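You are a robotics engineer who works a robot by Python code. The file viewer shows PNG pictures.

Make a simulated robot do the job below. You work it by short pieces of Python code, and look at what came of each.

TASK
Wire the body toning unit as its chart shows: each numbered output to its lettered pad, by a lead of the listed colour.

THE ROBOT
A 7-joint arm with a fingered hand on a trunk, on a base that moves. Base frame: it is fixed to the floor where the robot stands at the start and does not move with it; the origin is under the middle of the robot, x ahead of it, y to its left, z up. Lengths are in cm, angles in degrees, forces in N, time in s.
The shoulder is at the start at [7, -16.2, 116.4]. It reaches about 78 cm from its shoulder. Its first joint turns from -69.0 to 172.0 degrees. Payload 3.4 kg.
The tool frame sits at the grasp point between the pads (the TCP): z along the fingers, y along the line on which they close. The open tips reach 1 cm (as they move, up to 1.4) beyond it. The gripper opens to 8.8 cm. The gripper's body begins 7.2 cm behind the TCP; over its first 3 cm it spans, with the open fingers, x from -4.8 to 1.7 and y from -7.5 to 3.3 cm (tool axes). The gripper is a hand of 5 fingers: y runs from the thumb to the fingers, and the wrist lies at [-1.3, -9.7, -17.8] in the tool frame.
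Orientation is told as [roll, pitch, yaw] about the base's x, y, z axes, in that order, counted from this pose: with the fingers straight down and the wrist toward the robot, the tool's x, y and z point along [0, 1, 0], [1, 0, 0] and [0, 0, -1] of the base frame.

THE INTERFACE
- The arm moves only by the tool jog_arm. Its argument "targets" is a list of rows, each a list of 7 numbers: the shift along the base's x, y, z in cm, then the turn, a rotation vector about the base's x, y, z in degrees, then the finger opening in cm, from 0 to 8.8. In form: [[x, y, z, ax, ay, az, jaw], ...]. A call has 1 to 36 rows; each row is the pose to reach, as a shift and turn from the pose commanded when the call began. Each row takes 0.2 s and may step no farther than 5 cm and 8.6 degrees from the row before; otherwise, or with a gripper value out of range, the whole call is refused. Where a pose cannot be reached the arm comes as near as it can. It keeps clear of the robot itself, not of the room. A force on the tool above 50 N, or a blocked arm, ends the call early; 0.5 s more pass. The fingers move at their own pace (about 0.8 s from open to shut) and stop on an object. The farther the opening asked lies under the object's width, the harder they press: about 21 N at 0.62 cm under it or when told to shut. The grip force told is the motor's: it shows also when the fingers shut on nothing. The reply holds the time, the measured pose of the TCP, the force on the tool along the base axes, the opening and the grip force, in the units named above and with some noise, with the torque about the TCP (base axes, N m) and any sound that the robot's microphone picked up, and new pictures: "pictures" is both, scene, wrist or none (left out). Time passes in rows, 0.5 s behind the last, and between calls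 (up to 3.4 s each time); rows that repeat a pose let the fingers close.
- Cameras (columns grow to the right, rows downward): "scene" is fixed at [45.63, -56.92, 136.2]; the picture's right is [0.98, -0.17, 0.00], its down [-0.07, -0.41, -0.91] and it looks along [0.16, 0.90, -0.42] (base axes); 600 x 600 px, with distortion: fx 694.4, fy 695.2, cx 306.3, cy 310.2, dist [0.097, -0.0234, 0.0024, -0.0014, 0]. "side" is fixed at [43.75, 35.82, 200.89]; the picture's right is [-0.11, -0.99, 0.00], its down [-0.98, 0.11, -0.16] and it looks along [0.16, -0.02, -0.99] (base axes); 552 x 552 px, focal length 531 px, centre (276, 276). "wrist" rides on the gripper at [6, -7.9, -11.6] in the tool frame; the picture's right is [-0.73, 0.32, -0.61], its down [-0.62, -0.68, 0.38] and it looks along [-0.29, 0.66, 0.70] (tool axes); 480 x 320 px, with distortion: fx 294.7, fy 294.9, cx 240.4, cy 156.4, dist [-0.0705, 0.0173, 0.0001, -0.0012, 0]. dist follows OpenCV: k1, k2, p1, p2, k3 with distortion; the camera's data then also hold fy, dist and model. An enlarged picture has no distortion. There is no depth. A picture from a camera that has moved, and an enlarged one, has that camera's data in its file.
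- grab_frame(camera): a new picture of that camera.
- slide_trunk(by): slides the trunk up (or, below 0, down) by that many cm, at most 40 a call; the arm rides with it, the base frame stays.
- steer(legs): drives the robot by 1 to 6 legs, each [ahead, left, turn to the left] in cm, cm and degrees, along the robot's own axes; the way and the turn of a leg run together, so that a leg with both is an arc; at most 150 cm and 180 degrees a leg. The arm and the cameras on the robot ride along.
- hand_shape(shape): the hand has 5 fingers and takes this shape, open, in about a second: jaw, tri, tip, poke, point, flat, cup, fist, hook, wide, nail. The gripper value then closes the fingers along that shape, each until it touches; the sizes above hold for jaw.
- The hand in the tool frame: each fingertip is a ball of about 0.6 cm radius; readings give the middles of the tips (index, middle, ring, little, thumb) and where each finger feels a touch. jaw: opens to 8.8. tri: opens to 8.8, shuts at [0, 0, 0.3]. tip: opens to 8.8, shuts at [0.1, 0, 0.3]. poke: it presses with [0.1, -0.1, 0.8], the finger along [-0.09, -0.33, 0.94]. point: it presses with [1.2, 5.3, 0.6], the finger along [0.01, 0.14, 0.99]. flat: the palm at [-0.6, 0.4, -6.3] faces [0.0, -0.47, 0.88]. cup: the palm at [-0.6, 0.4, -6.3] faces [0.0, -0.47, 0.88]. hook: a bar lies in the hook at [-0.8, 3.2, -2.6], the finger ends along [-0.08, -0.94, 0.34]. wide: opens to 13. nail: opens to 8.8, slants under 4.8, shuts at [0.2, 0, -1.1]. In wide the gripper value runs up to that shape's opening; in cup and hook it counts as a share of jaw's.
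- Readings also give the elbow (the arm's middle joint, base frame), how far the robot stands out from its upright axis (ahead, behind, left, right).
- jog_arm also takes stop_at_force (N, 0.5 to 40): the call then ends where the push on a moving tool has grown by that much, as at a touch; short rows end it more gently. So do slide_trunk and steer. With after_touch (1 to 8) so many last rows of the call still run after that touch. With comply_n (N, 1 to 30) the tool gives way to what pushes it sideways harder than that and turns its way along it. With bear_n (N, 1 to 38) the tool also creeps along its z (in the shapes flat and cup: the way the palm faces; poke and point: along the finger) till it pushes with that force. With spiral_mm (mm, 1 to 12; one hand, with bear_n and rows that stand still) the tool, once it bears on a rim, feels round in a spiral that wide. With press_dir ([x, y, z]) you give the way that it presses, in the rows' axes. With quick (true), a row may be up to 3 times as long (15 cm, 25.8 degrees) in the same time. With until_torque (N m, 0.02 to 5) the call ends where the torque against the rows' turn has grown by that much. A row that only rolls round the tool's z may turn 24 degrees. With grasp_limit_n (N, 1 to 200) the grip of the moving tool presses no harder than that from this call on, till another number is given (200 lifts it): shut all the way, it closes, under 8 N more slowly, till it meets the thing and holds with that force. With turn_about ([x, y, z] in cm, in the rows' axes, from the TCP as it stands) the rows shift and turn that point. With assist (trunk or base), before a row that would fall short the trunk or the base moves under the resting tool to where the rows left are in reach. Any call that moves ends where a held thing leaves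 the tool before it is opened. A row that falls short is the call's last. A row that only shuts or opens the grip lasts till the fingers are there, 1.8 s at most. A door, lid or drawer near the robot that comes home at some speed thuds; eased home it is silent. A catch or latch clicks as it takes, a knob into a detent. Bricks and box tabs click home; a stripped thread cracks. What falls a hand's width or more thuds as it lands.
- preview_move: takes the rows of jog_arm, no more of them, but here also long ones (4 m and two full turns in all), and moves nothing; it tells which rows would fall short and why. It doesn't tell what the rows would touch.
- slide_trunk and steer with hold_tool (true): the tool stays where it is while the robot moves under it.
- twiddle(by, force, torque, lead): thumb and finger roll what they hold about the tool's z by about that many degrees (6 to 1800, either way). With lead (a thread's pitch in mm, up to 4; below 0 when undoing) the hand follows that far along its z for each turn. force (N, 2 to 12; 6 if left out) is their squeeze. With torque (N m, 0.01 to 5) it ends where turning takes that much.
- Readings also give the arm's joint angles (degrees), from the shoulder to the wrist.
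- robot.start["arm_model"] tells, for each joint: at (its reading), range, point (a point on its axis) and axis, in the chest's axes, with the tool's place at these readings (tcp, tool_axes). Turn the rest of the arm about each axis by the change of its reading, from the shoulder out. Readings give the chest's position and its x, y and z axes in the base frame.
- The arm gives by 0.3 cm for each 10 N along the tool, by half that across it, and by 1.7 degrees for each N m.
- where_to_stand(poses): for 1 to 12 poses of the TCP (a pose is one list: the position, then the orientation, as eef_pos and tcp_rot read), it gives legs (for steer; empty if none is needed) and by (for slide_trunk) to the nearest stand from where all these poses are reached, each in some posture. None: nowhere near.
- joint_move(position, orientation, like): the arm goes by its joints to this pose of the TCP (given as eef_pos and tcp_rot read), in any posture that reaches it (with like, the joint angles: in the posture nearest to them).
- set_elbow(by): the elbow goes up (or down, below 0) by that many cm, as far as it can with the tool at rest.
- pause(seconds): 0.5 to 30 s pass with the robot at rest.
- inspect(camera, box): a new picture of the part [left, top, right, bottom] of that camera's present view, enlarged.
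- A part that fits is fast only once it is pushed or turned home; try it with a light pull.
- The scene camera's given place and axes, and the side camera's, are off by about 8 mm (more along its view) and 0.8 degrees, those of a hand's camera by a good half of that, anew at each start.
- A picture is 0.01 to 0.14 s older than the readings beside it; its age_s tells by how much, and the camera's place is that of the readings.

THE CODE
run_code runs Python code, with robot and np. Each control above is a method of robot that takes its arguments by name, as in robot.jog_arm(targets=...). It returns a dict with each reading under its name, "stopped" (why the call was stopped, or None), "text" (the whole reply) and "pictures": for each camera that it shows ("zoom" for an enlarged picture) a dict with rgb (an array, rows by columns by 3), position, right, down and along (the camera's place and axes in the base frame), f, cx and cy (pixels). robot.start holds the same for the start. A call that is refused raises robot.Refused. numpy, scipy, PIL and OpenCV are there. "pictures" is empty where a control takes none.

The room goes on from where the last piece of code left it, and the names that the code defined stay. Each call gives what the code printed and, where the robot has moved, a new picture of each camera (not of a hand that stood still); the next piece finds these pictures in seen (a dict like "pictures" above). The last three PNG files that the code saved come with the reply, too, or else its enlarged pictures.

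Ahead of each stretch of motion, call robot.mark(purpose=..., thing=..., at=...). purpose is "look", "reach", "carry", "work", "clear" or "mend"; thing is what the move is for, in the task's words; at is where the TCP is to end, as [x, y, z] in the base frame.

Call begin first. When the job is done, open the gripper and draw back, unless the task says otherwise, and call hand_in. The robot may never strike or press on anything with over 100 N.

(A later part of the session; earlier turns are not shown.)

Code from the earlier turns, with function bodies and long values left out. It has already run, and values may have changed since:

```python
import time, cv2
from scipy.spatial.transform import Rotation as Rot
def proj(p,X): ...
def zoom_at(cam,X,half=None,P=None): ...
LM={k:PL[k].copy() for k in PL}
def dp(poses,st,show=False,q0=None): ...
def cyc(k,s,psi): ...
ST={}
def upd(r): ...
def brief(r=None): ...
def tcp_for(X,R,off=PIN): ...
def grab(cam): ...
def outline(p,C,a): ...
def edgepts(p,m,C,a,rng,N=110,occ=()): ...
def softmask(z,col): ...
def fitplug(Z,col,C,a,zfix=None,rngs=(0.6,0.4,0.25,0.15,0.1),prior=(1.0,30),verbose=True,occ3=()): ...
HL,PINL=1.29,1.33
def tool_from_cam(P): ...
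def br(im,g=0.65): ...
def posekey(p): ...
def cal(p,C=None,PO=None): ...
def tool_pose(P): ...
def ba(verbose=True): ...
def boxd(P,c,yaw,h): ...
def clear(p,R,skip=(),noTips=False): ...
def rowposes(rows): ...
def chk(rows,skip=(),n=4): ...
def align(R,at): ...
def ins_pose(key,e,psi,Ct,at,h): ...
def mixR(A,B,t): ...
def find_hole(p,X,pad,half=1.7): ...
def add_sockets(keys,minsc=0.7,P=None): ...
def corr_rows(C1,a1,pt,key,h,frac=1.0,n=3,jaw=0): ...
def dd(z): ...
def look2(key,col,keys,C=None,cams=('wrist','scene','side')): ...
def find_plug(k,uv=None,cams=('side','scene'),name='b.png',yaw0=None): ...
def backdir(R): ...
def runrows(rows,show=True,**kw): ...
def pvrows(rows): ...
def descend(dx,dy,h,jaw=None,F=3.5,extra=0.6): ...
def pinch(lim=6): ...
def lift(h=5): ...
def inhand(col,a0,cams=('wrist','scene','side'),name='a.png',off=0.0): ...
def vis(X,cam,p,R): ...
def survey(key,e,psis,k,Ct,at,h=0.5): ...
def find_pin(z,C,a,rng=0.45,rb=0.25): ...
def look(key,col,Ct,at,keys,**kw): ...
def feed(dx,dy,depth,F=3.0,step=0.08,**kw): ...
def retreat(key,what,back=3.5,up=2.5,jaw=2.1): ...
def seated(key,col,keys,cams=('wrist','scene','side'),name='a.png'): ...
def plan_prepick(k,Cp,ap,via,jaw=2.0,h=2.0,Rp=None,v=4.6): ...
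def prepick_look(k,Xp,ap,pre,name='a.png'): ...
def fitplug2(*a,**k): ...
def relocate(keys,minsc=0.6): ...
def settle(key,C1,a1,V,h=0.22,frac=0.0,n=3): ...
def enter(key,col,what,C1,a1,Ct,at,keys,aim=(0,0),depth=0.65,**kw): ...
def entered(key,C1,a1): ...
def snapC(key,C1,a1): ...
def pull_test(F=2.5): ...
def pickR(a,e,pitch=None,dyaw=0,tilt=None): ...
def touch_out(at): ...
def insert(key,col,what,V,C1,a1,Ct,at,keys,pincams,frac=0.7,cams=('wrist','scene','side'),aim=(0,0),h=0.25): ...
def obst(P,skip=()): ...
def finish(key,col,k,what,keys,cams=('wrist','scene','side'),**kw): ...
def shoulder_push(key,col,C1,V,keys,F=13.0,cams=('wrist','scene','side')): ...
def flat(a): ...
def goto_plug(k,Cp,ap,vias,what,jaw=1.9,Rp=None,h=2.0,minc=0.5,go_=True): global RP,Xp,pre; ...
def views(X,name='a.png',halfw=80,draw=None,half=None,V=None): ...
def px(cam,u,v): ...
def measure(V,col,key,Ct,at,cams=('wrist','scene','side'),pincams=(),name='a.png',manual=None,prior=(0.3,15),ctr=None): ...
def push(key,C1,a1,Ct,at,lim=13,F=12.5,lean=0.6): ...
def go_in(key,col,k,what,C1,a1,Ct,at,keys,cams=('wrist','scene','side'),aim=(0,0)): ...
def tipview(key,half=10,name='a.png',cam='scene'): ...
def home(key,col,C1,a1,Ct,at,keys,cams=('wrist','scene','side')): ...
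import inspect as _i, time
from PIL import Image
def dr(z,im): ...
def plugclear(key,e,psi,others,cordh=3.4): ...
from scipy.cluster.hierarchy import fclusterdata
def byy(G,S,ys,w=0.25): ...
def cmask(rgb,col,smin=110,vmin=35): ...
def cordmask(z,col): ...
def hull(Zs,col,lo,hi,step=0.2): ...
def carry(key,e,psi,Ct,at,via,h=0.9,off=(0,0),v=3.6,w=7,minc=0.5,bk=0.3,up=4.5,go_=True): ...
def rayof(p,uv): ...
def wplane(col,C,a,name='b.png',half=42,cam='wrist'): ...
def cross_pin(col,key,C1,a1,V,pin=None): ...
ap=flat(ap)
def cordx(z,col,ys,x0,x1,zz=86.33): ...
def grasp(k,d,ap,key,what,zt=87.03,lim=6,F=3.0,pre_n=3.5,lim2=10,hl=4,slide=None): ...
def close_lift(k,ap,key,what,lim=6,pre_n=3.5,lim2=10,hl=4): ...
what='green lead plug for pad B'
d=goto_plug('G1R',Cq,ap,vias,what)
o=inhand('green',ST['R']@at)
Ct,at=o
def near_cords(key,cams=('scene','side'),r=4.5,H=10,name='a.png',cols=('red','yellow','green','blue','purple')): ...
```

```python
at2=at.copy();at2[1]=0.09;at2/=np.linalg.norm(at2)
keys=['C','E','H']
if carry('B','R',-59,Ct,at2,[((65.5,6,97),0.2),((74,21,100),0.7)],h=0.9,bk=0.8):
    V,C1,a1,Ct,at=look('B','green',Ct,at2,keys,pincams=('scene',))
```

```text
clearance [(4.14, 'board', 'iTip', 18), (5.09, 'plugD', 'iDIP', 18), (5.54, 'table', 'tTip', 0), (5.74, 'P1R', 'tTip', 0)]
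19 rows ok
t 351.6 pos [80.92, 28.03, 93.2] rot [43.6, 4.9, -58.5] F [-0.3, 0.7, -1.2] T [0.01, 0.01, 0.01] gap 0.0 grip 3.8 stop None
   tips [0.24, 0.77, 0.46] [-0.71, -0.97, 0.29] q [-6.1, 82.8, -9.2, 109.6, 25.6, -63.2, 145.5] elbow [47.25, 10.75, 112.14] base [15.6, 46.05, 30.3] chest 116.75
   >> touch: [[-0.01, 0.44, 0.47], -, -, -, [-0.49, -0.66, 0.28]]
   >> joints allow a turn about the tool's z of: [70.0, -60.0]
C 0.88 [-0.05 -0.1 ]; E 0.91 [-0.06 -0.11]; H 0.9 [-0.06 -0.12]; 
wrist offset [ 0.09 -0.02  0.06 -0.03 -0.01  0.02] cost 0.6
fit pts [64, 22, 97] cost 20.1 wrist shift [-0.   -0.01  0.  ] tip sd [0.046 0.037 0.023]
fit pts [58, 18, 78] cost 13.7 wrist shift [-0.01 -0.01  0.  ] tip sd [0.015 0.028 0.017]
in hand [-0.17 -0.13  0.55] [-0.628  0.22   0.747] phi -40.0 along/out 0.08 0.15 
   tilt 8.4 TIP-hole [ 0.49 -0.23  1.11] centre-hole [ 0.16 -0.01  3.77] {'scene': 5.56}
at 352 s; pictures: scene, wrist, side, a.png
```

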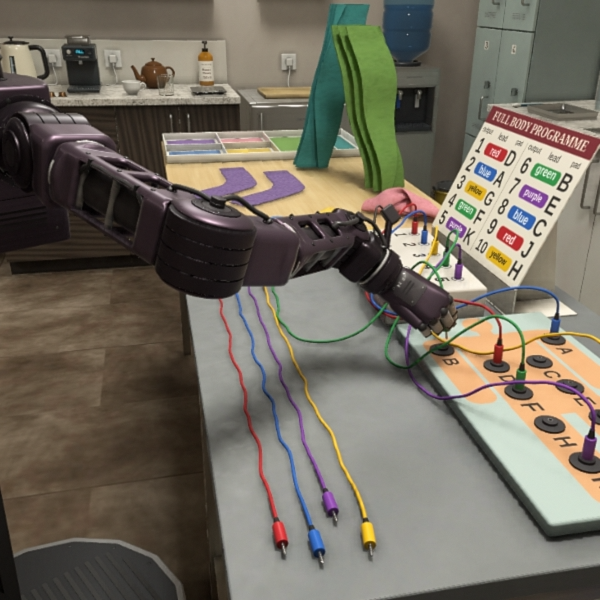

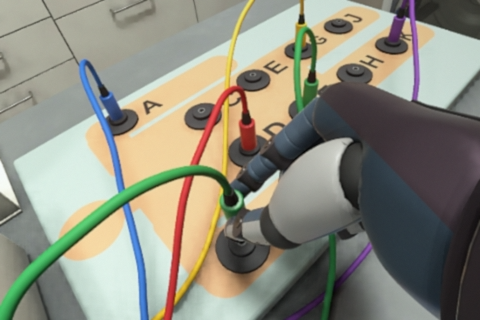

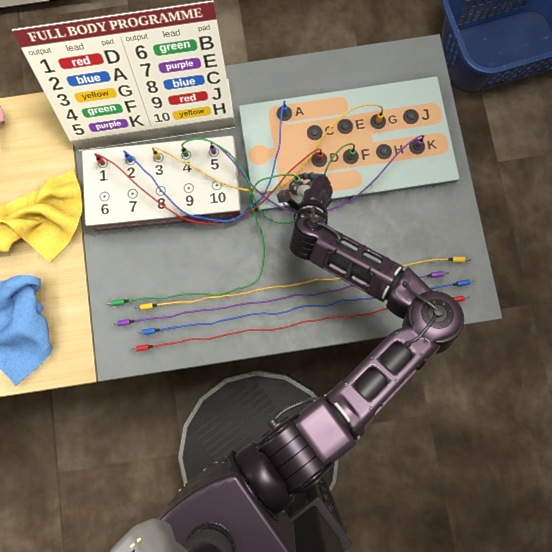

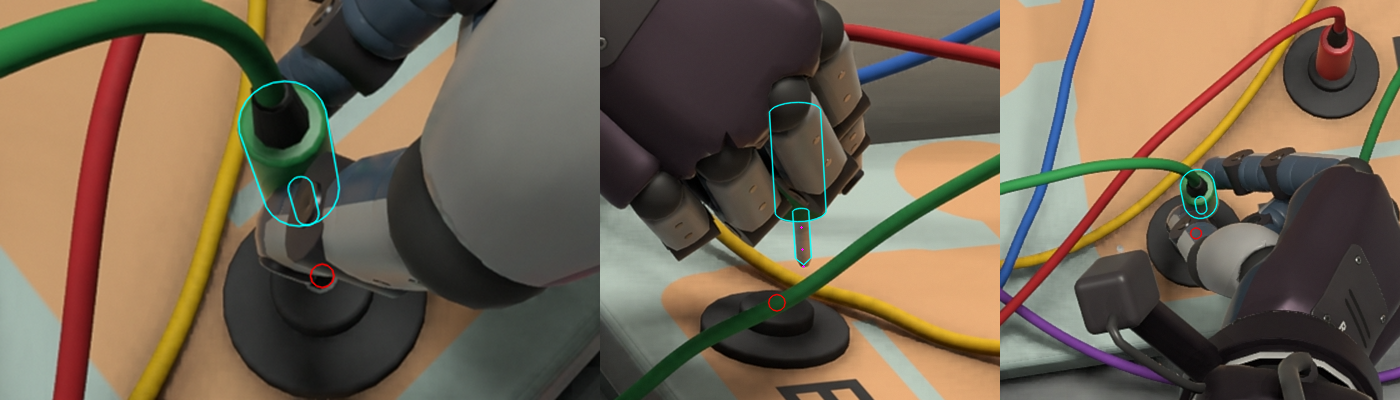

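```python
settle('B',C1,a1,V,h=0.3,frac=0.7)
V,C1,a1,Ct,at=look('B','green',Ct,at,keys,pincams=('scene',),prior=(0.12,2.5))
print(clear(ST['p']-[0,0,1.7],ST['R'],skip=('B',),noTips=True)[:3])
```

```text
t 352.6 pos [80.83, 27.99, 92.43] rot [40.8, 10.7, -59.4] F [-1.2, -0.8, -0.3] T [-0.01, -0.05, 0.01] gap 0.0 grip 4.3 stop None
   tips [0.24, 0.77, 0.46] [-0.71, -0.97, 0.29] q [-4.5, 82.6, -9.2, 107.2, 33.9, -61.8, 141.6] elbow [47.08, 10.44, 112.23] base [15.6, 46.05, 30.3] chest 116.75
   >> touch: [[-0.01, 0.55, 0.4], -, -, -, [-0.53, -0.71, 0.34]]
   >> joints allow a turn about the tool's z of: [90.0, -60.0]
C 0.87 [-0.1  -0.05]; E 0.88 [-0.1  -0.06]; H 0.88 [-0.07 -0.07]; 
wrist offset [ 0.05  0.06  0.08 -0.01 -0.01  0.02] cost 0.5
fit pts [58, 10, 71] cost 8.3 wrist shift [0.01 0.02 0.  ] tip sd [0.109 0.043 0.024]
fit pts [58, 9, 69] cost 10.3 wrist shift [0.01 0.02 0.  ] tip sd [0.015 0.024 0.019]
in hand [-0.15 -0.15  0.52] [-0.625  0.223  0.748] phi -39.8 along/out 0.05 0.15 
   tilt 2.5 TIP-hole [-0.01 -0.02  0.21] centre-hole [-0.1   0.05  2.9 ] {'scene': 4.16}
[(1.82, 'board', 'rPIP'), (3.85, 'table', 'rPIP'), (4.63, 'plugD', 'iPIP')]
at 353 s; pictures: scene, wrist, side, a.png
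```

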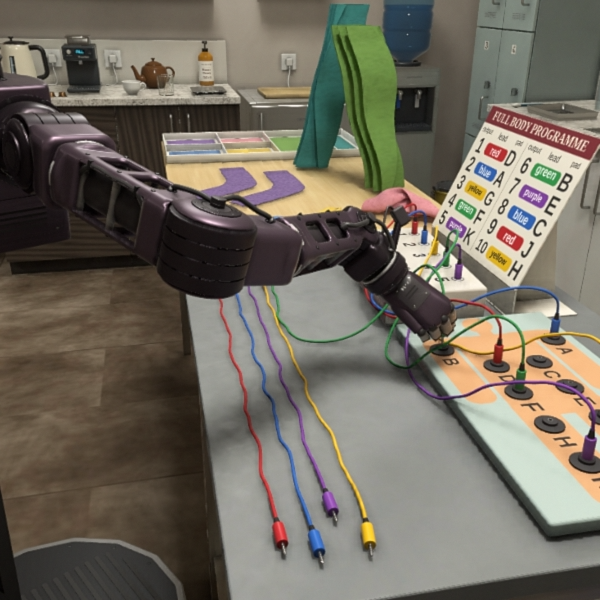

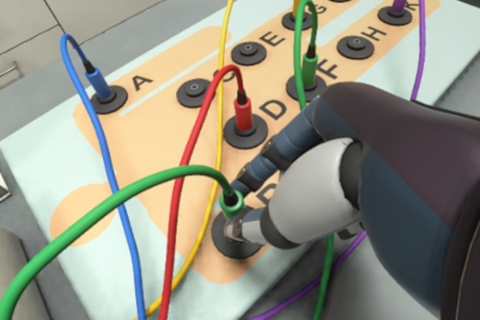

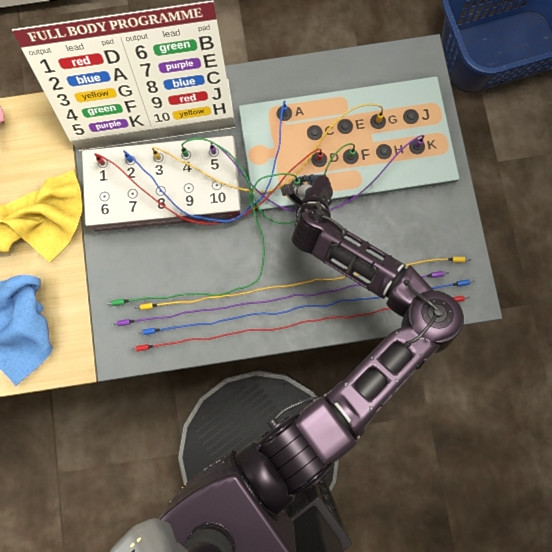

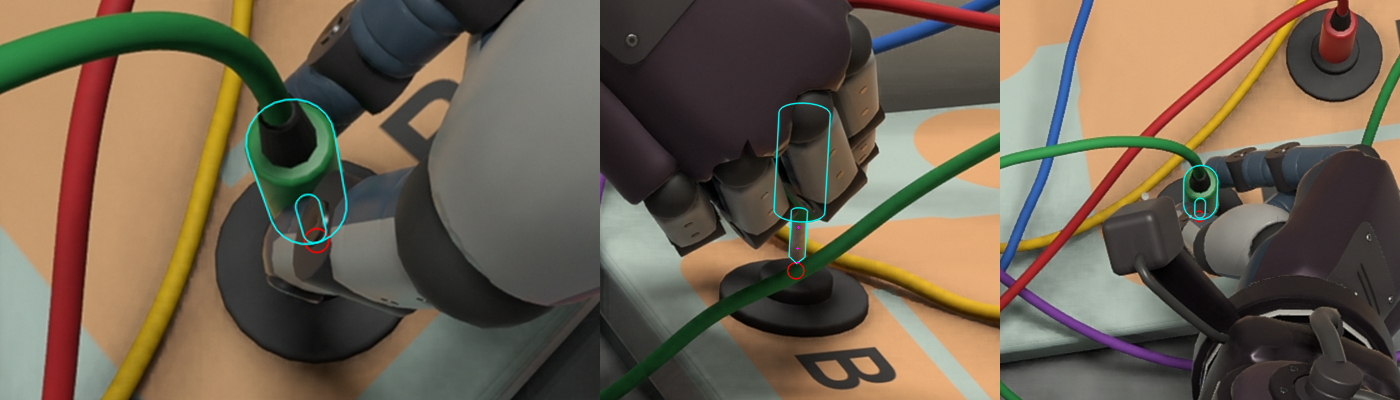

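```python
V,C1,a1,Ct,at=enter('B','green',what,C1,a1,Ct,at,keys,depth=0.85,name='b.png',prior=(0.15,3))
print(entered('B',C1,a1))
```

```text
t 355.8 pos [80.84, 28.11, 91.58] rot [41.0, 10.7, -59.4] F [-0.5, 0.3, 1.5] T [0.02, 0.01, 0.03] gap 0.0 grip 4.8 stop stopped in row 14: the force on the tool changed by as much as was asked; the commanded pose now lies on the row's line, as far along as the tool got
   tips [0.24, 0.77, 0.46] [-0.61, -1.04, 0.32] q [-3.7, 80.9, -9.9, 106.5, 32.7, -61.9, 141.0] elbow [47.36, 10.82, 110.92] base [15.6, 46.05, 30.3] chest 116.75
   >> touch: [[0.02, 0.49, 0.31], -, -, -, [-0.41, -0.66, 0.34]]
   >> joints allow a turn about the tool's z of: [90.0, -60.0]
   >> stopped in row 14: the force on the tool changed by as much as was asked; the commanded pose now lies on the row's line, as far along as the tool got
C 0.86 [0.03 0.07]; E 0.88 [0.04 0.08]; H 0.88 [0.08 0.08]; 
wrist offset [-0.11  0.05  0.01  0.02  0.01 -0.03] cost 0.7
fit pts [61, 7, 75] cost 11.9 wrist shift [-0.02  0.   -0.01] tip sd [0.096 0.042 0.031]
in hand [-0.13 -0.13  0.48] [-0.627  0.244  0.74 ] phi -40.3 along/out 0.03 0.1 
   tilt 3.6 TIP-hole [ 0.03 -0.06 -0.48] centre-hole [-0.08  0.07  2.2 ] {}
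True
at 356 s; pictures: scene, wrist, side, b.png
```

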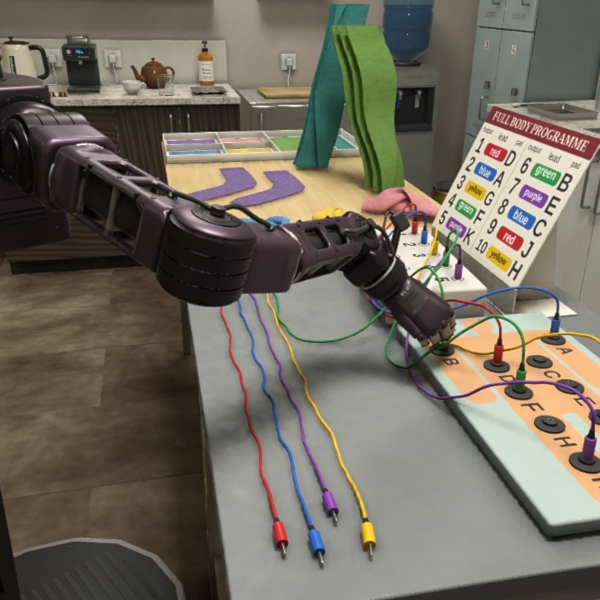

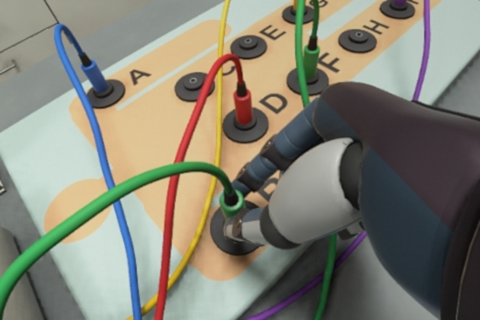

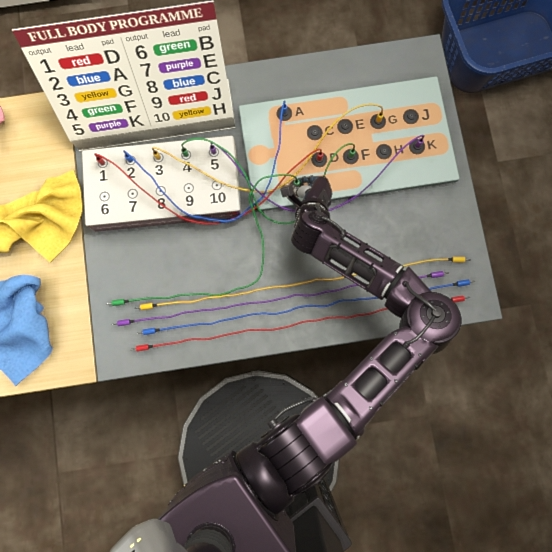

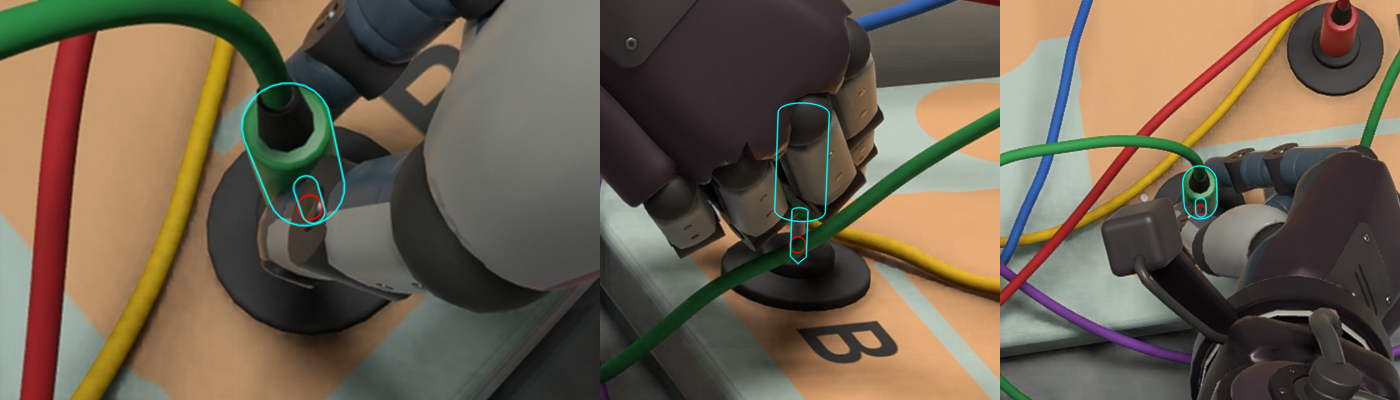

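```python
sn=push('B',snapC('B',C1,a1),a1,Ct,at,lim=10,F=11.5);print('SNAP',sn)
V,C1,a1,Ct,at=look2('B','green',keys,LM['SB']+[0,0,1.35 if sn else 1.7])
```

```text
lean [ 0.14 -0.07] depth 1.77
t 358.5 pos [80.76, 27.94, 90.92] rot [41.2, 10.3, -59.1] F [2.3, -1.3, 2.3] T [-0.01, -0.03, -0.03] gap 0.0 grip 9.8 stop stopped in row 11: the force on the tool changed by as much as was asked; the commanded pose now lies on the row's line, as far along as the tool got
   tips [0.18, 0.58, 0.36] [-0.91, -1.05, 0.18] q [-3.4, 79.4, -10.3, 105.8, 31.0, -61.7, 140.5] elbow [47.24, 10.88, 110.46] base [15.6, 46.04, 30.3] chest 116.74
   >> touch: [[0.04, 0.34, 0.28], -, -, -, [-0.72, -0.68, 0.32]]
   >> joints allow a turn about the tool's z of: [90.0, -60.0]
   >> stopped in row 11: the force on the tool changed by as much as was asked; the commanded pose now lies on the row's line, as far along as the tool got
SNAP False
C 0.86 [-0.02 -0.09]; E 0.89 [-0.01 -0.1 ]; H 0.89 [ 0.03 -0.12]; 
wrist offset [ 0.   -0.    0.1  -0.02 -0.    0.01] cost 0.5
fit pts [77, 20, 99] cost 27.6 wrist shift [-0.01 -0.02  0.01] tip sd [0.043 0.025 0.039]
in hand [-0.11 -0.1   0.45] [-0.579  0.259  0.773] phi -36.8 along/out 0.03 0.31 
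   tilt 6.5 TIP-hole [ 0.39 -0.1  -1.15] centre-hole [ 0.11 -0.01  1.52] {}
at 358 s; pictures: scene, wrist, side, a.png
```

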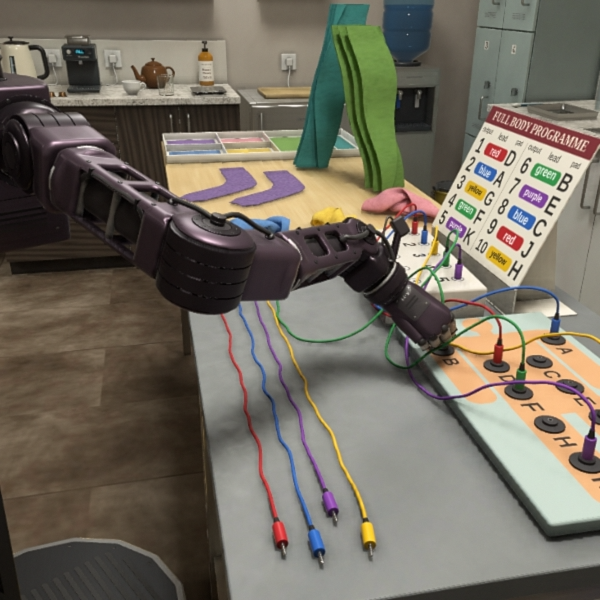

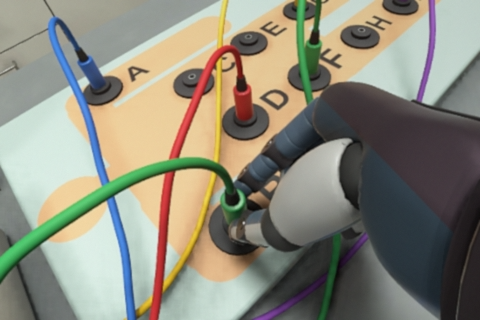

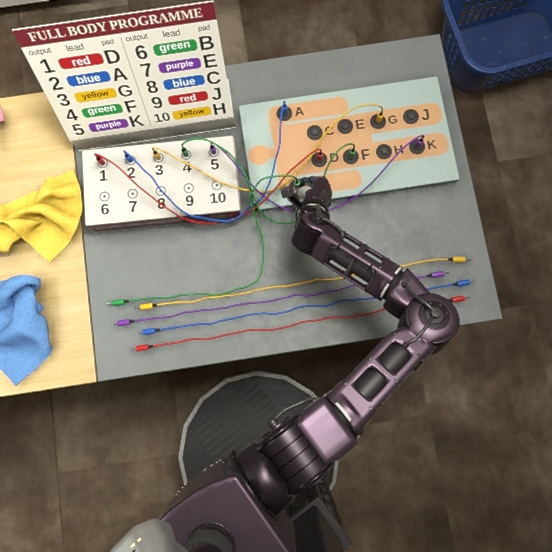

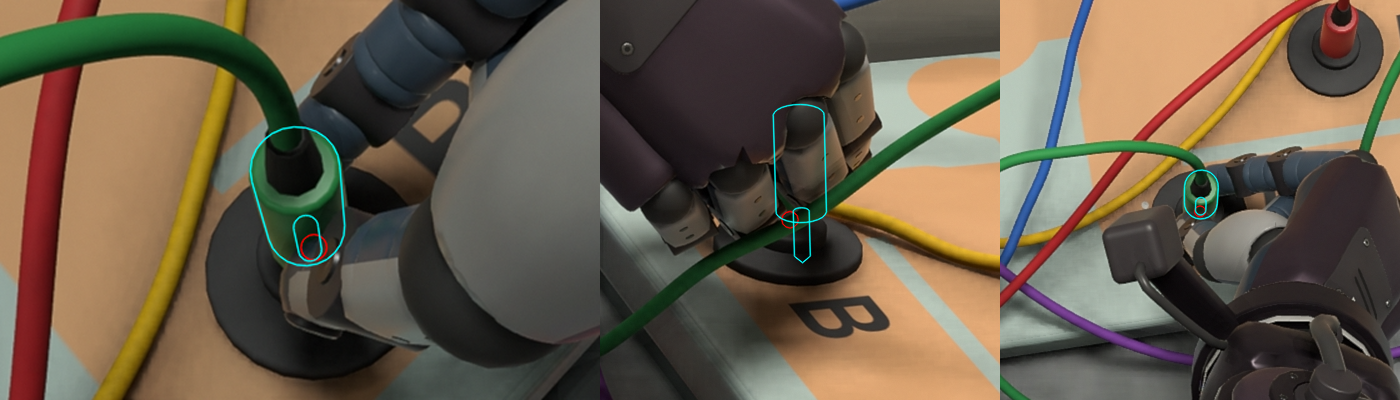

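```python
def shoulder_push(key,col,C1,V,keys,F=14.0,cams=('wrist','scene','side'),level=True,hs=0.8):
    pt,Rt=tool_pose(V['wrist']);S=LM['S'+key];goal=np.r_[S[:2],C1[2]+HL+hs]
    y=Rt[:,1];y2=np.r_[y[:2],0];y2/=np.linalg.norm(y2);ax=np.cross(y,y2);ang=np.degrees(np.arcsin(np.linalg.norm(ax)))
    rv=ax/max(np.linalg.norm(ax),1e-9)*ang if (level and ang>3) else np.zeros(3);Q=Rot.from_rotvec(np.radians(rv)).as_matrix()
    dlt=goal-(pt+Q@Rt@np.array([0.1,-0.1,0.3]));dlt[2]+=max(0,ST['r']['ft_force'][2])/14;print('regrip',dlt.round(2),rv.round(1))
    runrows([[0,0,0.15,0,0,0,2.0],list(dlt*[1,1,0.55])+list(rv*0.55)+[2.0],list(dlt)+list(rv)+[2.0],list(dlt)+list(rv)+[0],list(dlt)+list(rv)+[0]],grasp_limit_n=5)
    V,C,a,_,_=look2(key,col,keys,C1,cams)
    Fi=np.array(ST['r']['fingertips']);sp=np.linalg.norm(Fi[0]-Fi[4]);print('span',sp.round(2))
    r=runrows([[0,0,-0.14*i,0,0,0,0] for i in range(1,15)],stop_at_force=F,grasp_limit_n=7)
    V=views(S+[0,0,1.5],name=None);relocate(keys);pt,Rt=tool_pose(V['wrist'])
    return (V,)+measure(V,col,key,Rt.T@(S+[0,0,1.35]-pt),Rt.T@np.array([0,0,-1.]),cams,name='b.png',prior=(np.array([.05,.05,.4]),4))
S=LM['SB'];pt,Rt=tool_pose(V['wrist'])
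C1,a1,Ct,at=measure(V,'green','B',Rt.T@(S+[0,0,1.7]-pt),Rt.T@np.array([0,0,-1.]),('wrist','side'),name='c.png',prior=(np.array([.08,.08,.4]),3))
C1[2]=np.clip(C1[2],S[2]+1.6,S[2]+1.85)
robot.mark(purpose='work',thing='green lead plug in pad B',at=(S+[0,0,3.4]).round(1).tolist())
V,C1,a1,Ct,at=shoulder_push('B','green',C1,V,keys,F=13)
```

```text
fit pts [70, 81] cost 13.3 wrist shift [-0.02  0.02 -0.  ] tip sd [0.076 0.027 0.119]
in hand [-0.05 -0.28  0.25] [-0.608  0.222  0.763] phi -38.6 along/out -0.22 0.23 
   tilt 3.7 TIP-hole [ 0.14 -0.02 -0.93] centre-hole [-0.03  0.03  1.76] {}
regrip [-0.18  0.06  2.25] [-8.7 -5.2  0. ]
t 361.4 pos [80.69, 28.11, 93.07] rot [40.8, 0.7, -59.2] F [0.8, 0.6, -0.3] T [0.01, -0.02, 0.0] gap 0.27 grip 2.9 stop None
   tips [0.09, 0.7, 0.34] [0.0, -0.79, 0.22] q [-0.6, 78.8, -12.0, 110.7, 22.1, -70.6, 140.1] elbow [47.27, 11.27, 110.12] base [15.6, 46.05, 30.3] chest 116.75
   >> mean force: [0.15, -0.22, -0.13]
   >> touch: [[0.15, 0.28, 0.33], -, -, -, [0.12, -0.31, 0.36]]
   >> joints allow a turn about the tool's z of: [60.0, -80.0]
C 0.88 [-0.07 -0.02]; E 0.9 [-0.08 -0.02]; H 0.62 [-0.07 -0.04]; 
wrist offset [ 0.04  0.05  0.03 -0.01  0.    0.03] cost 0.4
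fit pts [37, 63, 29] cost 13.0 wrist shift [0.03 0.01 0.01] tip sd [0.04  0.049 0.064]
in hand [-1.25  0.    2.07] [-0.665  0.034  0.746] phi -41.7 along/out 2.2 0.23 
   tilt 1.6 TIP-hole [ 0.06 -0.05 -0.98] centre-hole [0.06 0.02 1.7 ] {}
span 1.5
t 364.3 pos [80.9, 27.96, 92.37] rot [41.2, 0.2, -59.2] F [-1.7, 0.6, 0.0] T [-0.02, 0.0, 0.0] gap 0.0 grip 7.3 stop stopped in row 12: the force on the tool changed by as much as was asked; the commanded pose now lies on the row's line, as far along as the tool got
   tips [0.23, 0.59, 0.4] [0.02, -0.62, 0.31] q [-1.1, 77.6, -12.3, 110.3, 20.0, -70.2, 140.4] elbow [47.07, 10.98, 109.64] base [15.6, 46.05, 30.3] chest 116.73
   >> touch: [[0.23, 0.3, 0.46], -, -, -, [0.05, -0.28, 0.47]]
   >> joints allow a turn about the tool's z of: [60.0, -80.0]
   >> heard: snap
   >> stopped in row 12: the force on the tool changed by as much as was asked; the commanded pose now lies on the row's line, as far along as the tool got
C 0.88 [-0.1  -0.03]; E 0.91 [-0.1  -0.03]; H 0.9 [-0.08 -0.03]; 
wrist offset [ 0.05  0.06  0.03  0.01 -0.01  0.01] cost 0.3
fit pts [41, 69, 24] cost 10.6 wrist shift [ 0.01  0.03 -0.  ] tip sd [0.034 0.05  0.025]
in hand [-1.06 -0.1   1.91] [-0.68  -0.006  0.733] phi -42.9 along/out 1.94 0.19 
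   tilt 1.7 TIP-hole [ 0.04 -0.01 -1.41] centre-hole [0.11 0.02 1.28] {}
at 364 s; pictures: scene, wrist, side, c.png, a.png, b.png
```

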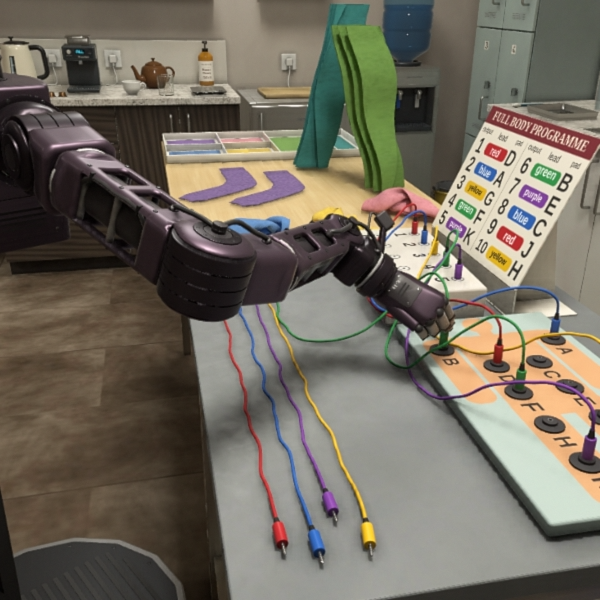

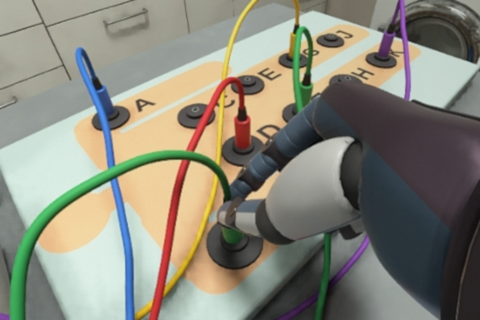

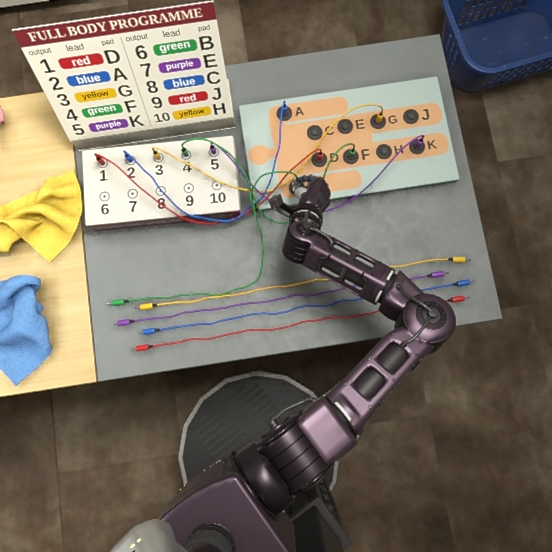

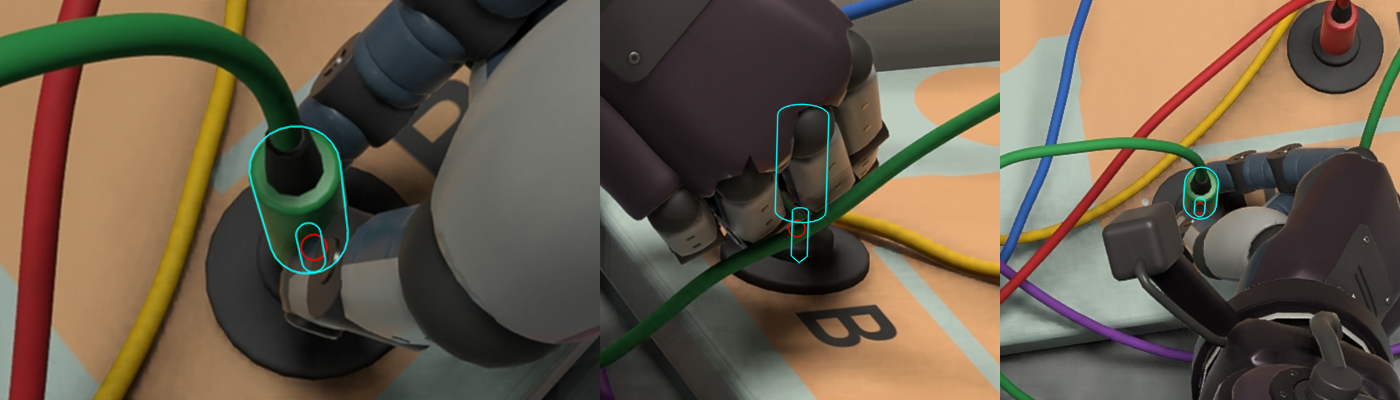

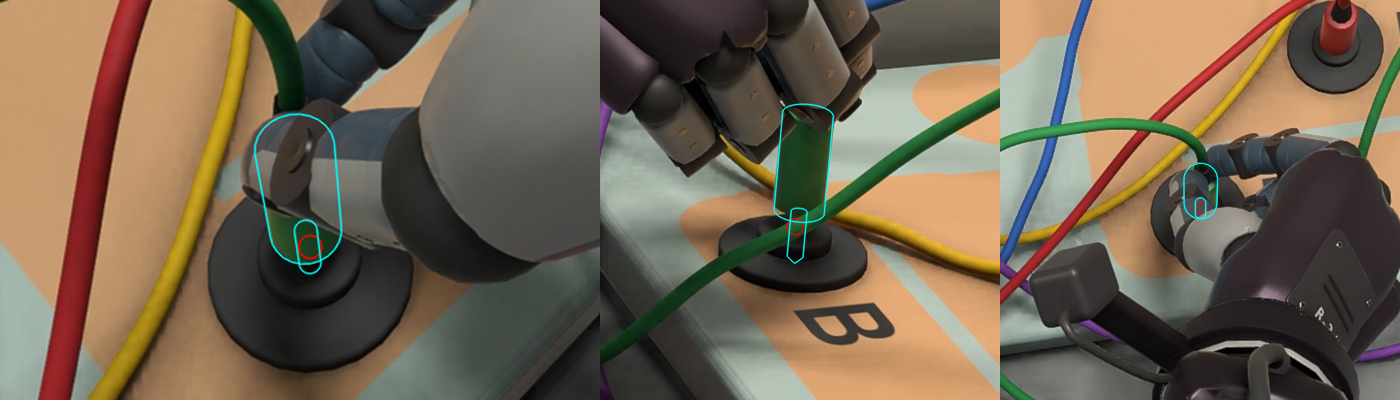

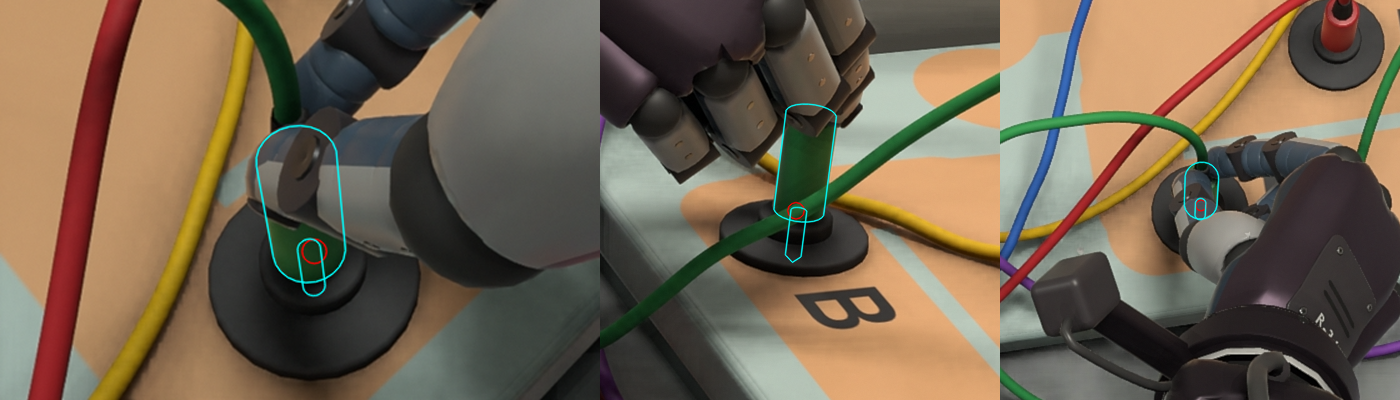

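```python
print(finish('B','green','G1','green lead plug in pad B',keys,back=3.5,up=3.0))
Cp,ap=find_plug('G1L',uv=(118,302),cams=('side',),name='b.png'); ap=flat(ap)
jobs=[('G1L','6',60),('Y1L','10',65),('P1L','7',75),('B1L','8',75),('R1L','9',75),('Y1R','H',-78),('P1R','E',-75),('B1R','C',-70),('R1R','J',-70)]
t0=time.time()
for st in [(15.6,46.05,30.3,116.7),(15.6,46.05,30.3,124),(15.6,46.05,30.3,131),(11,43.4,30.3,124),(11,43.4,30.3,117),(15.6,38,30.3,124),(15.6,38,30.3,130),(15.6,32,30.3,124)]:
    print(st,[int(round(dp(cyc(k,s,p),st))) for k,s,p in jobs],round(time.time()-t0))
```

```text
pull: F [0.4, -0.4, -0.5] pos [80.69, 27.93, 92.66]  []
C 0.53 [0.08 0.01]; E 0.91 [0.09 0.01]; H 0.85 [0.12 0.04]; 
wrist offset [-0.12 -0.01  0.03  0.01 -0.01 -0.04] cost 1.0
fit pts [98, 84, 104] cost 14.6 wrist shift [-0.  0.  0.] tip sd [0.018 0.016 0.017]
SEATED? B centre-hole [0.06 0.03 1.26] tilt 1.3
True
fit green [60.18 69.52 86.92] [-0.026  1.     0.   ] pts [100] cost/pt 0.87
G1L [60.18 69.52 86.92] yaw 91.5 was [60.26 69.91 86.92]
(15.6, 46.05, 30.3, 116.7) [15, 7, 5, -2, -8, 24, 16, 10, -99] 0
(15.6, 46.05, 30.3, 124) [15, 13, 7, 0, -8, 25, 14, 18, -99] 0
(15.6, 46.05, 30.3, 131) [19, 20, 14, 14, 11, 27, -99, 18, -99] 0
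(11, 43.4, 30.3, 124) [24, 21, 15, 11, 4, 27, -99, -99, -99] 1
(11, 43.4, 30.3, 117) [23, 19, 15, 9, 2, 20, -99, 12, -99] 1
(15.6, 38, 30.3, 124) [15, 11, 8, 2, -3, 12, -1, 6, -99] 1
(15.6, 38, 30.3, 130) [-99, 15, 12, 9, 5, 12, 4, 5, -99] 1
(15.6, 32, 30.3, 124) [-99, 13, 11, 4, 1, 0, -99, -7, -8] 1
at 367 s; pictures: scene, wrist, side, c.png, b.png
```

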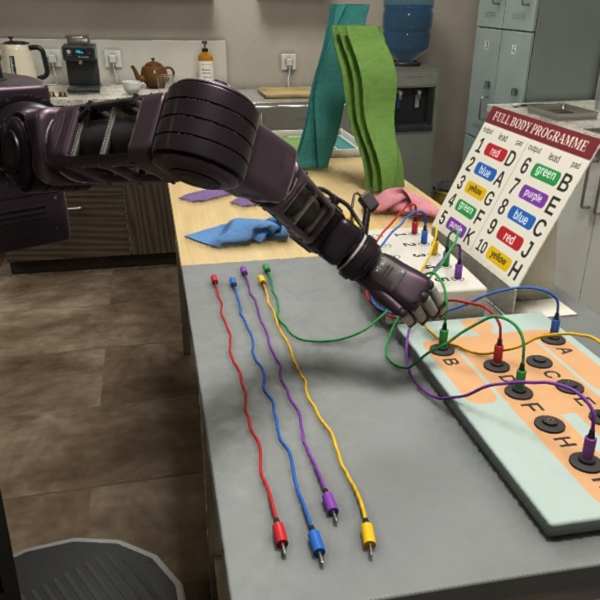

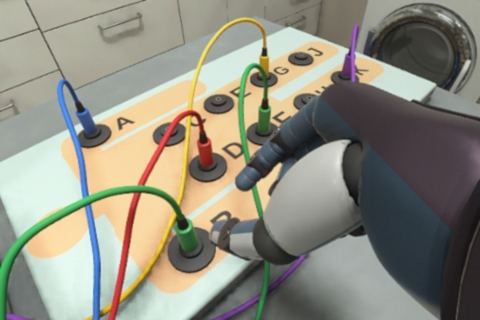

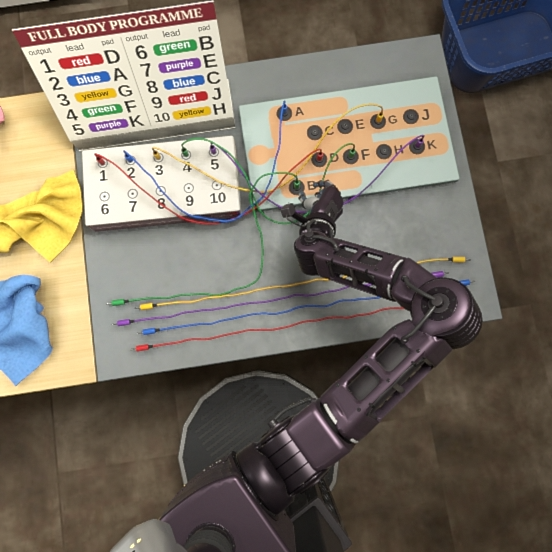

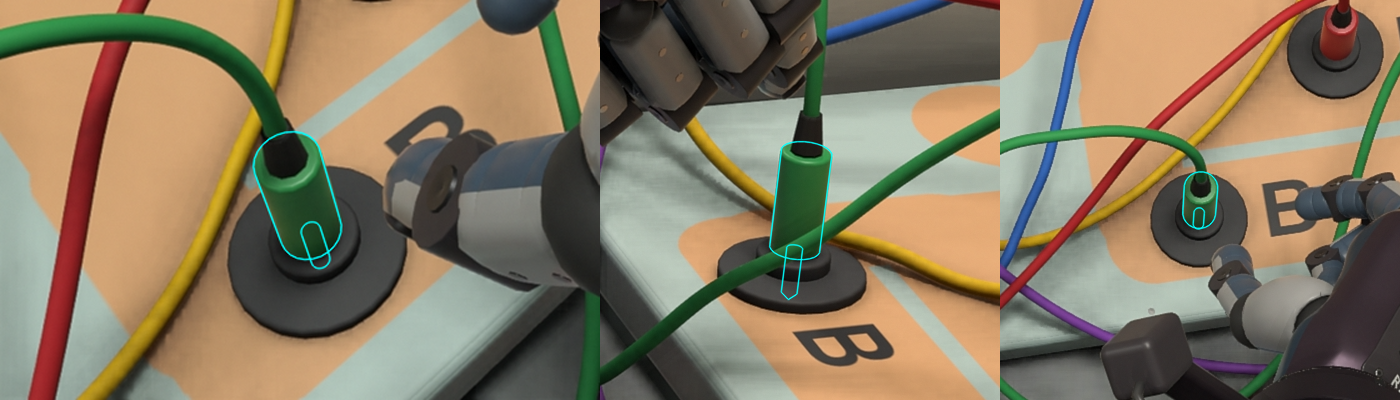

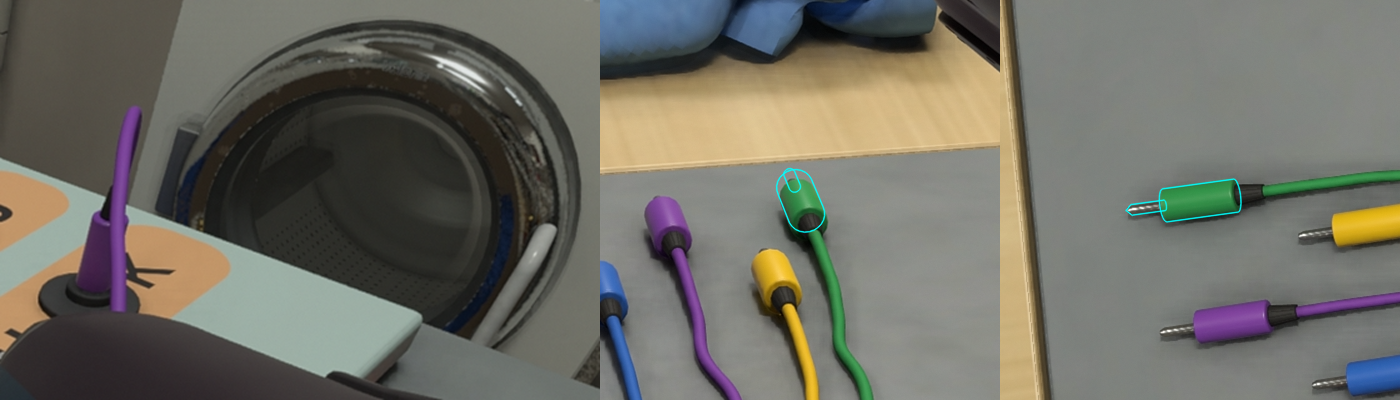

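```python
what='green lead plug for output 6'
robot.mark(purpose='reach',thing=what,at=tcp_for(np.r_[Cp[:2],86.8],pickR(ap,'L')).round(1).tolist())
upd(robot.slide_trunk(by=7.5));brief()
Cp2,ap2=find_plug('G1L',uv=(118,302),name='b.png');Cp=(Cp+Cp2)/2
d=goto_plug('G1L',Cp,ap,[[((68,40,102),0.5),((62,60,97),0.95)],[((70,45,103),0.6)],[((66,45,101),0.3),((62,62,98),0.9)]],what)
```

```text
t 368.6 pos [77.74, 26.17, 103.19] rot [40.9, 0.5, -59.2] F [0.0, 0.1, 0.5] T [0.0, 0.05, 0.01] gap 2.32 grip 0.0 stop None
   tips [-0.03, 1.74, 0.34] [-0.04, -1.77, 0.14] q [-6.1, 104.3, -23.8, 119.1, 26.2, -60.4, 166.1] elbow [47.8, 11.47, 130.18] base [15.6, 46.05, 30.3] chest 124.01
fit green [60.25 69.61 86.57] [-0.027  1.    -0.004] pts [100, 91] cost/pt 1.54
G1L [60.25 69.61 86.57] yaw 91.5 was [60.26 69.91 86.92]
clearance [(2.13, 'table', 'tTip', 13), (2.14, 'Y1L', 'lDIP', 13), (2.41, 'P1L', 'tTip', 13), (5.54, 'B1L', 'tIP', 13)]
via [((68, 40, 102), 0.5), ((62, 60, 97), 0.95)] 14 rows; at pick [(0.71, 'table', 'lPIP'), (0.72, 'Y1L', 'lDIP'), (1.25, 'P1L', 'tIP')]
t 371.7 pos [60.2, 69.5, 89.15] rot [38.9, 1.0, 1.3] F [-0.1, -0.4, 1.0] T [-0.02, -0.04, -0.02] gap 1.9 grip 0.1 stop None
   tips [0.0, 1.5, 0.31] [0.06, -1.63, 0.18] q [24.5, 28.8, -52.0, 110.6, 0.2, -65.7, 103.8] elbow [47.52, 31.31, 99.59] base [15.6, 46.05, 30.3] chest 124.24
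   >> joints allow a turn about the tool's z of: [20.0, -340.0]
cam tool [60.25 69.38 89.11] reading [60.2  69.5  89.15] to go [ 0.   -0.1  -0.01]
at 372 s; pictures: scene, wrist, side, b.png, a.png
```

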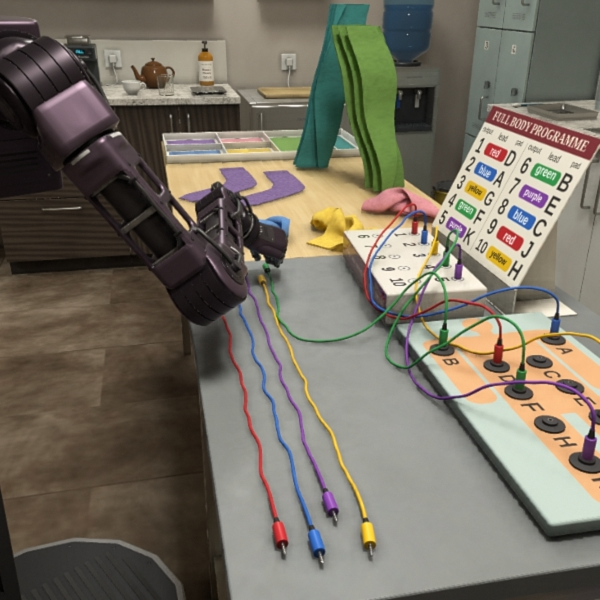

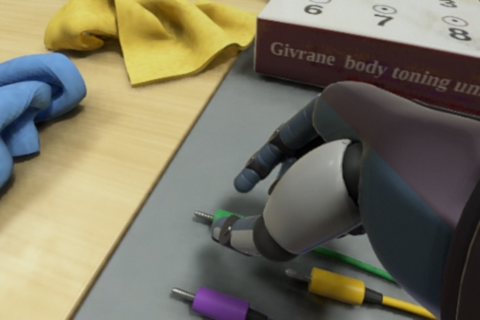

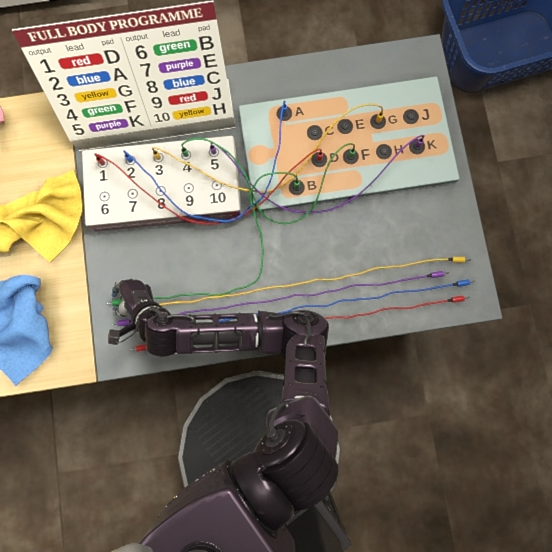

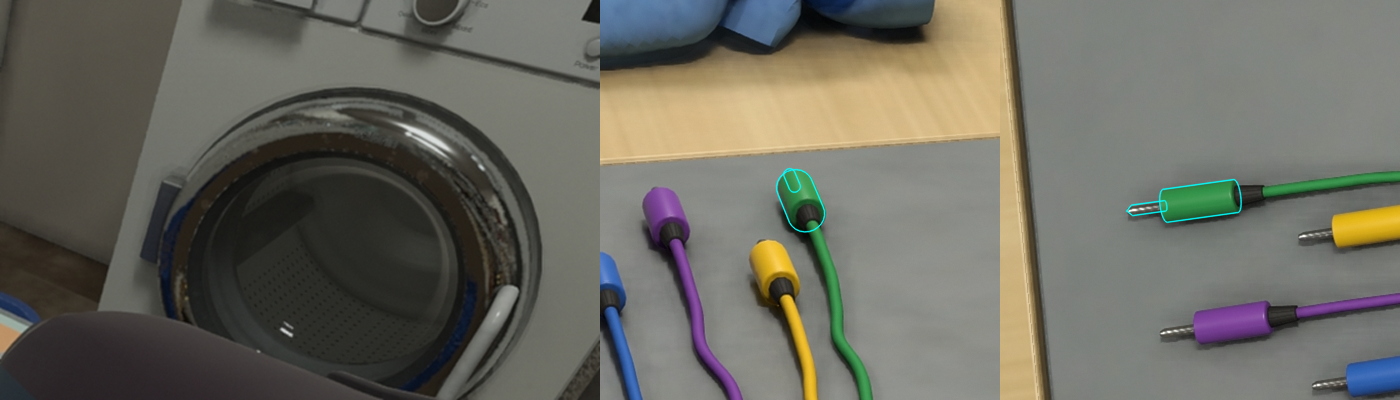

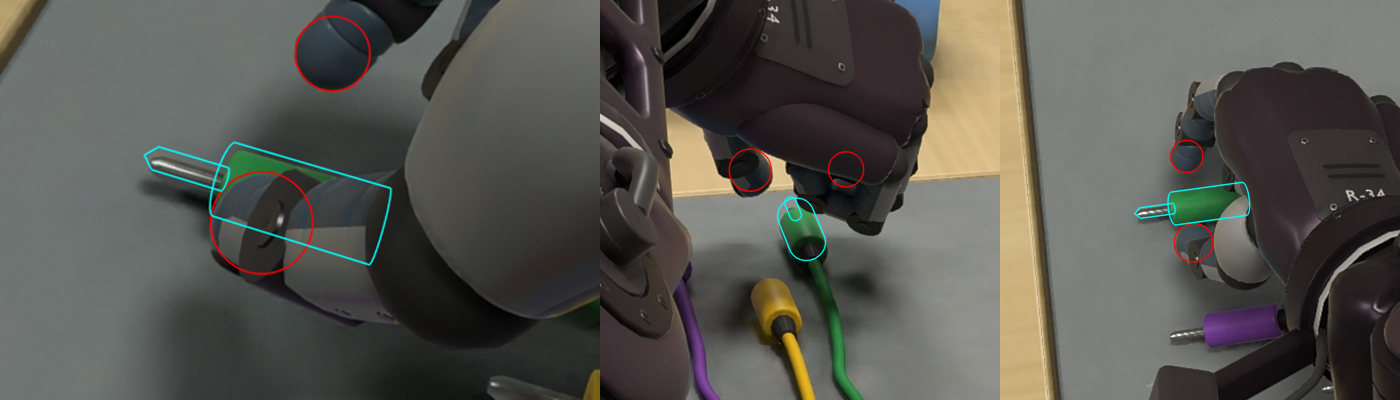

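```python
o=grasp('G1L',d,ap,'6',what,zt=87.0,pre_n=5.0,lim2=8)
if o is not None:
    Ct,at=o; survey('6','L',[52,60,70],'G1L',Ct,at)
```

```text
t 374.5 pos [60.16, 69.25, 86.86] rot [38.9, 0.9, 1.7] F [-0.3, -0.4, 0.8] T [0.02, -0.05, 0.0] gap 1.91 grip 0.1 stop stopped in row 11: the force on the tool changed by as much as was asked; the commanded pose now lies on the row's line, as far along as the tool got
   tips [0.0, 1.5, 0.31] [0.06, -1.63, 0.18] q [23.4, 28.9, -53.1, 107.3, -1.4, -61.4, 104.9] elbow [47.11, 31.13, 99.25] base [15.6, 46.05, 30.3] chest 124.26
   >> touch: [[-0.36, 1.62, 0.87], -, -, -, -]
   >> joints allow a turn about the tool's z of: [20.0, -340.0]
   >> stopped in row 11: the force on the tool changed by as much as was asked; the commanded pose now lies on the row's line, as far along as the tool got
t 375.6 pos [60.38, 69.41, 86.98] rot [39.0, 0.8, 1.8] F [-1.0, -1.3, 4.0] T [0.03, 0.07, 0.02] gap 0.91 grip 5.7 stop None
   tips [0.12, 0.94, 0.31] [0.09, -1.16, 0.23] q [23.4, 28.9, -53.0, 106.9, -1.5, -61.0, 104.9] elbow [47.11, 31.13, 99.25] base [15.6, 46.05, 30.3] chest 124.26
   >> mean force: [1.68, -0.76, 4.97]
   >> touch: [[0.02, 0.66, 0.46], -, -, -, [-0.33, -0.91, 0.55]]
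   >> joints allow a turn about the tool's z of: [20.0, -340.0]
span 2.1 touch out 0.76
t 377.4 pos [60.26, 69.32, 90.75] rot [39.0, 0.9, 1.7] F [0.2, -1.0, 0.0] T [0.01, 0.02, -0.03] gap 0.76 grip 3.8 stop None
   tips [-0.01, 0.96, 0.36] [0.12, -1.11, 0.29] q [25.7, 29.5, -51.4, 113.2, 2.4, -68.0, 102.8] elbow [48.23, 31.14, 100.01] base [15.6, 46.05, 30.3] chest 124.26
   >> touch: [[0.13, 0.65, 0.27], -, -, -, [0.06, -0.65, 0.3]]
   >> joints allow a turn about the tool's z of: [10.0, -350.0]
touch out -0.12
fit green [60.24 69.62 90.41] [-0.031  0.999  0.025] pts [69, 35, 84] cost/pt 0.85
in hand [0.   0.02 0.45] [ 0.795 -0.001  0.607] phi 52.6 along 0.03 out 0.13 span 2.08
52 margin 15 scene tip/base 1.71 0.54 side tip/top -0.48 0.94 [(1.24, 'unit', 'iDIP'), (6.2, 'plug1', 'rPIP')]
60 margin 15 scene tip/base 1.66 0.48 side tip/top -0.63 0.94 [(1.24, 'unit', 'iDIP'), (6.53, 'plug1', 'rPIP')]
70 margin 15 scene tip/base 1.63 0.41 side tip/top -0.59 0.85 [(1.24, 'unit', 'iDIP'), (6.94, 'plug1', 'rPIP')]
at 377 s; pictures: scene, wrist, side, a.png
```

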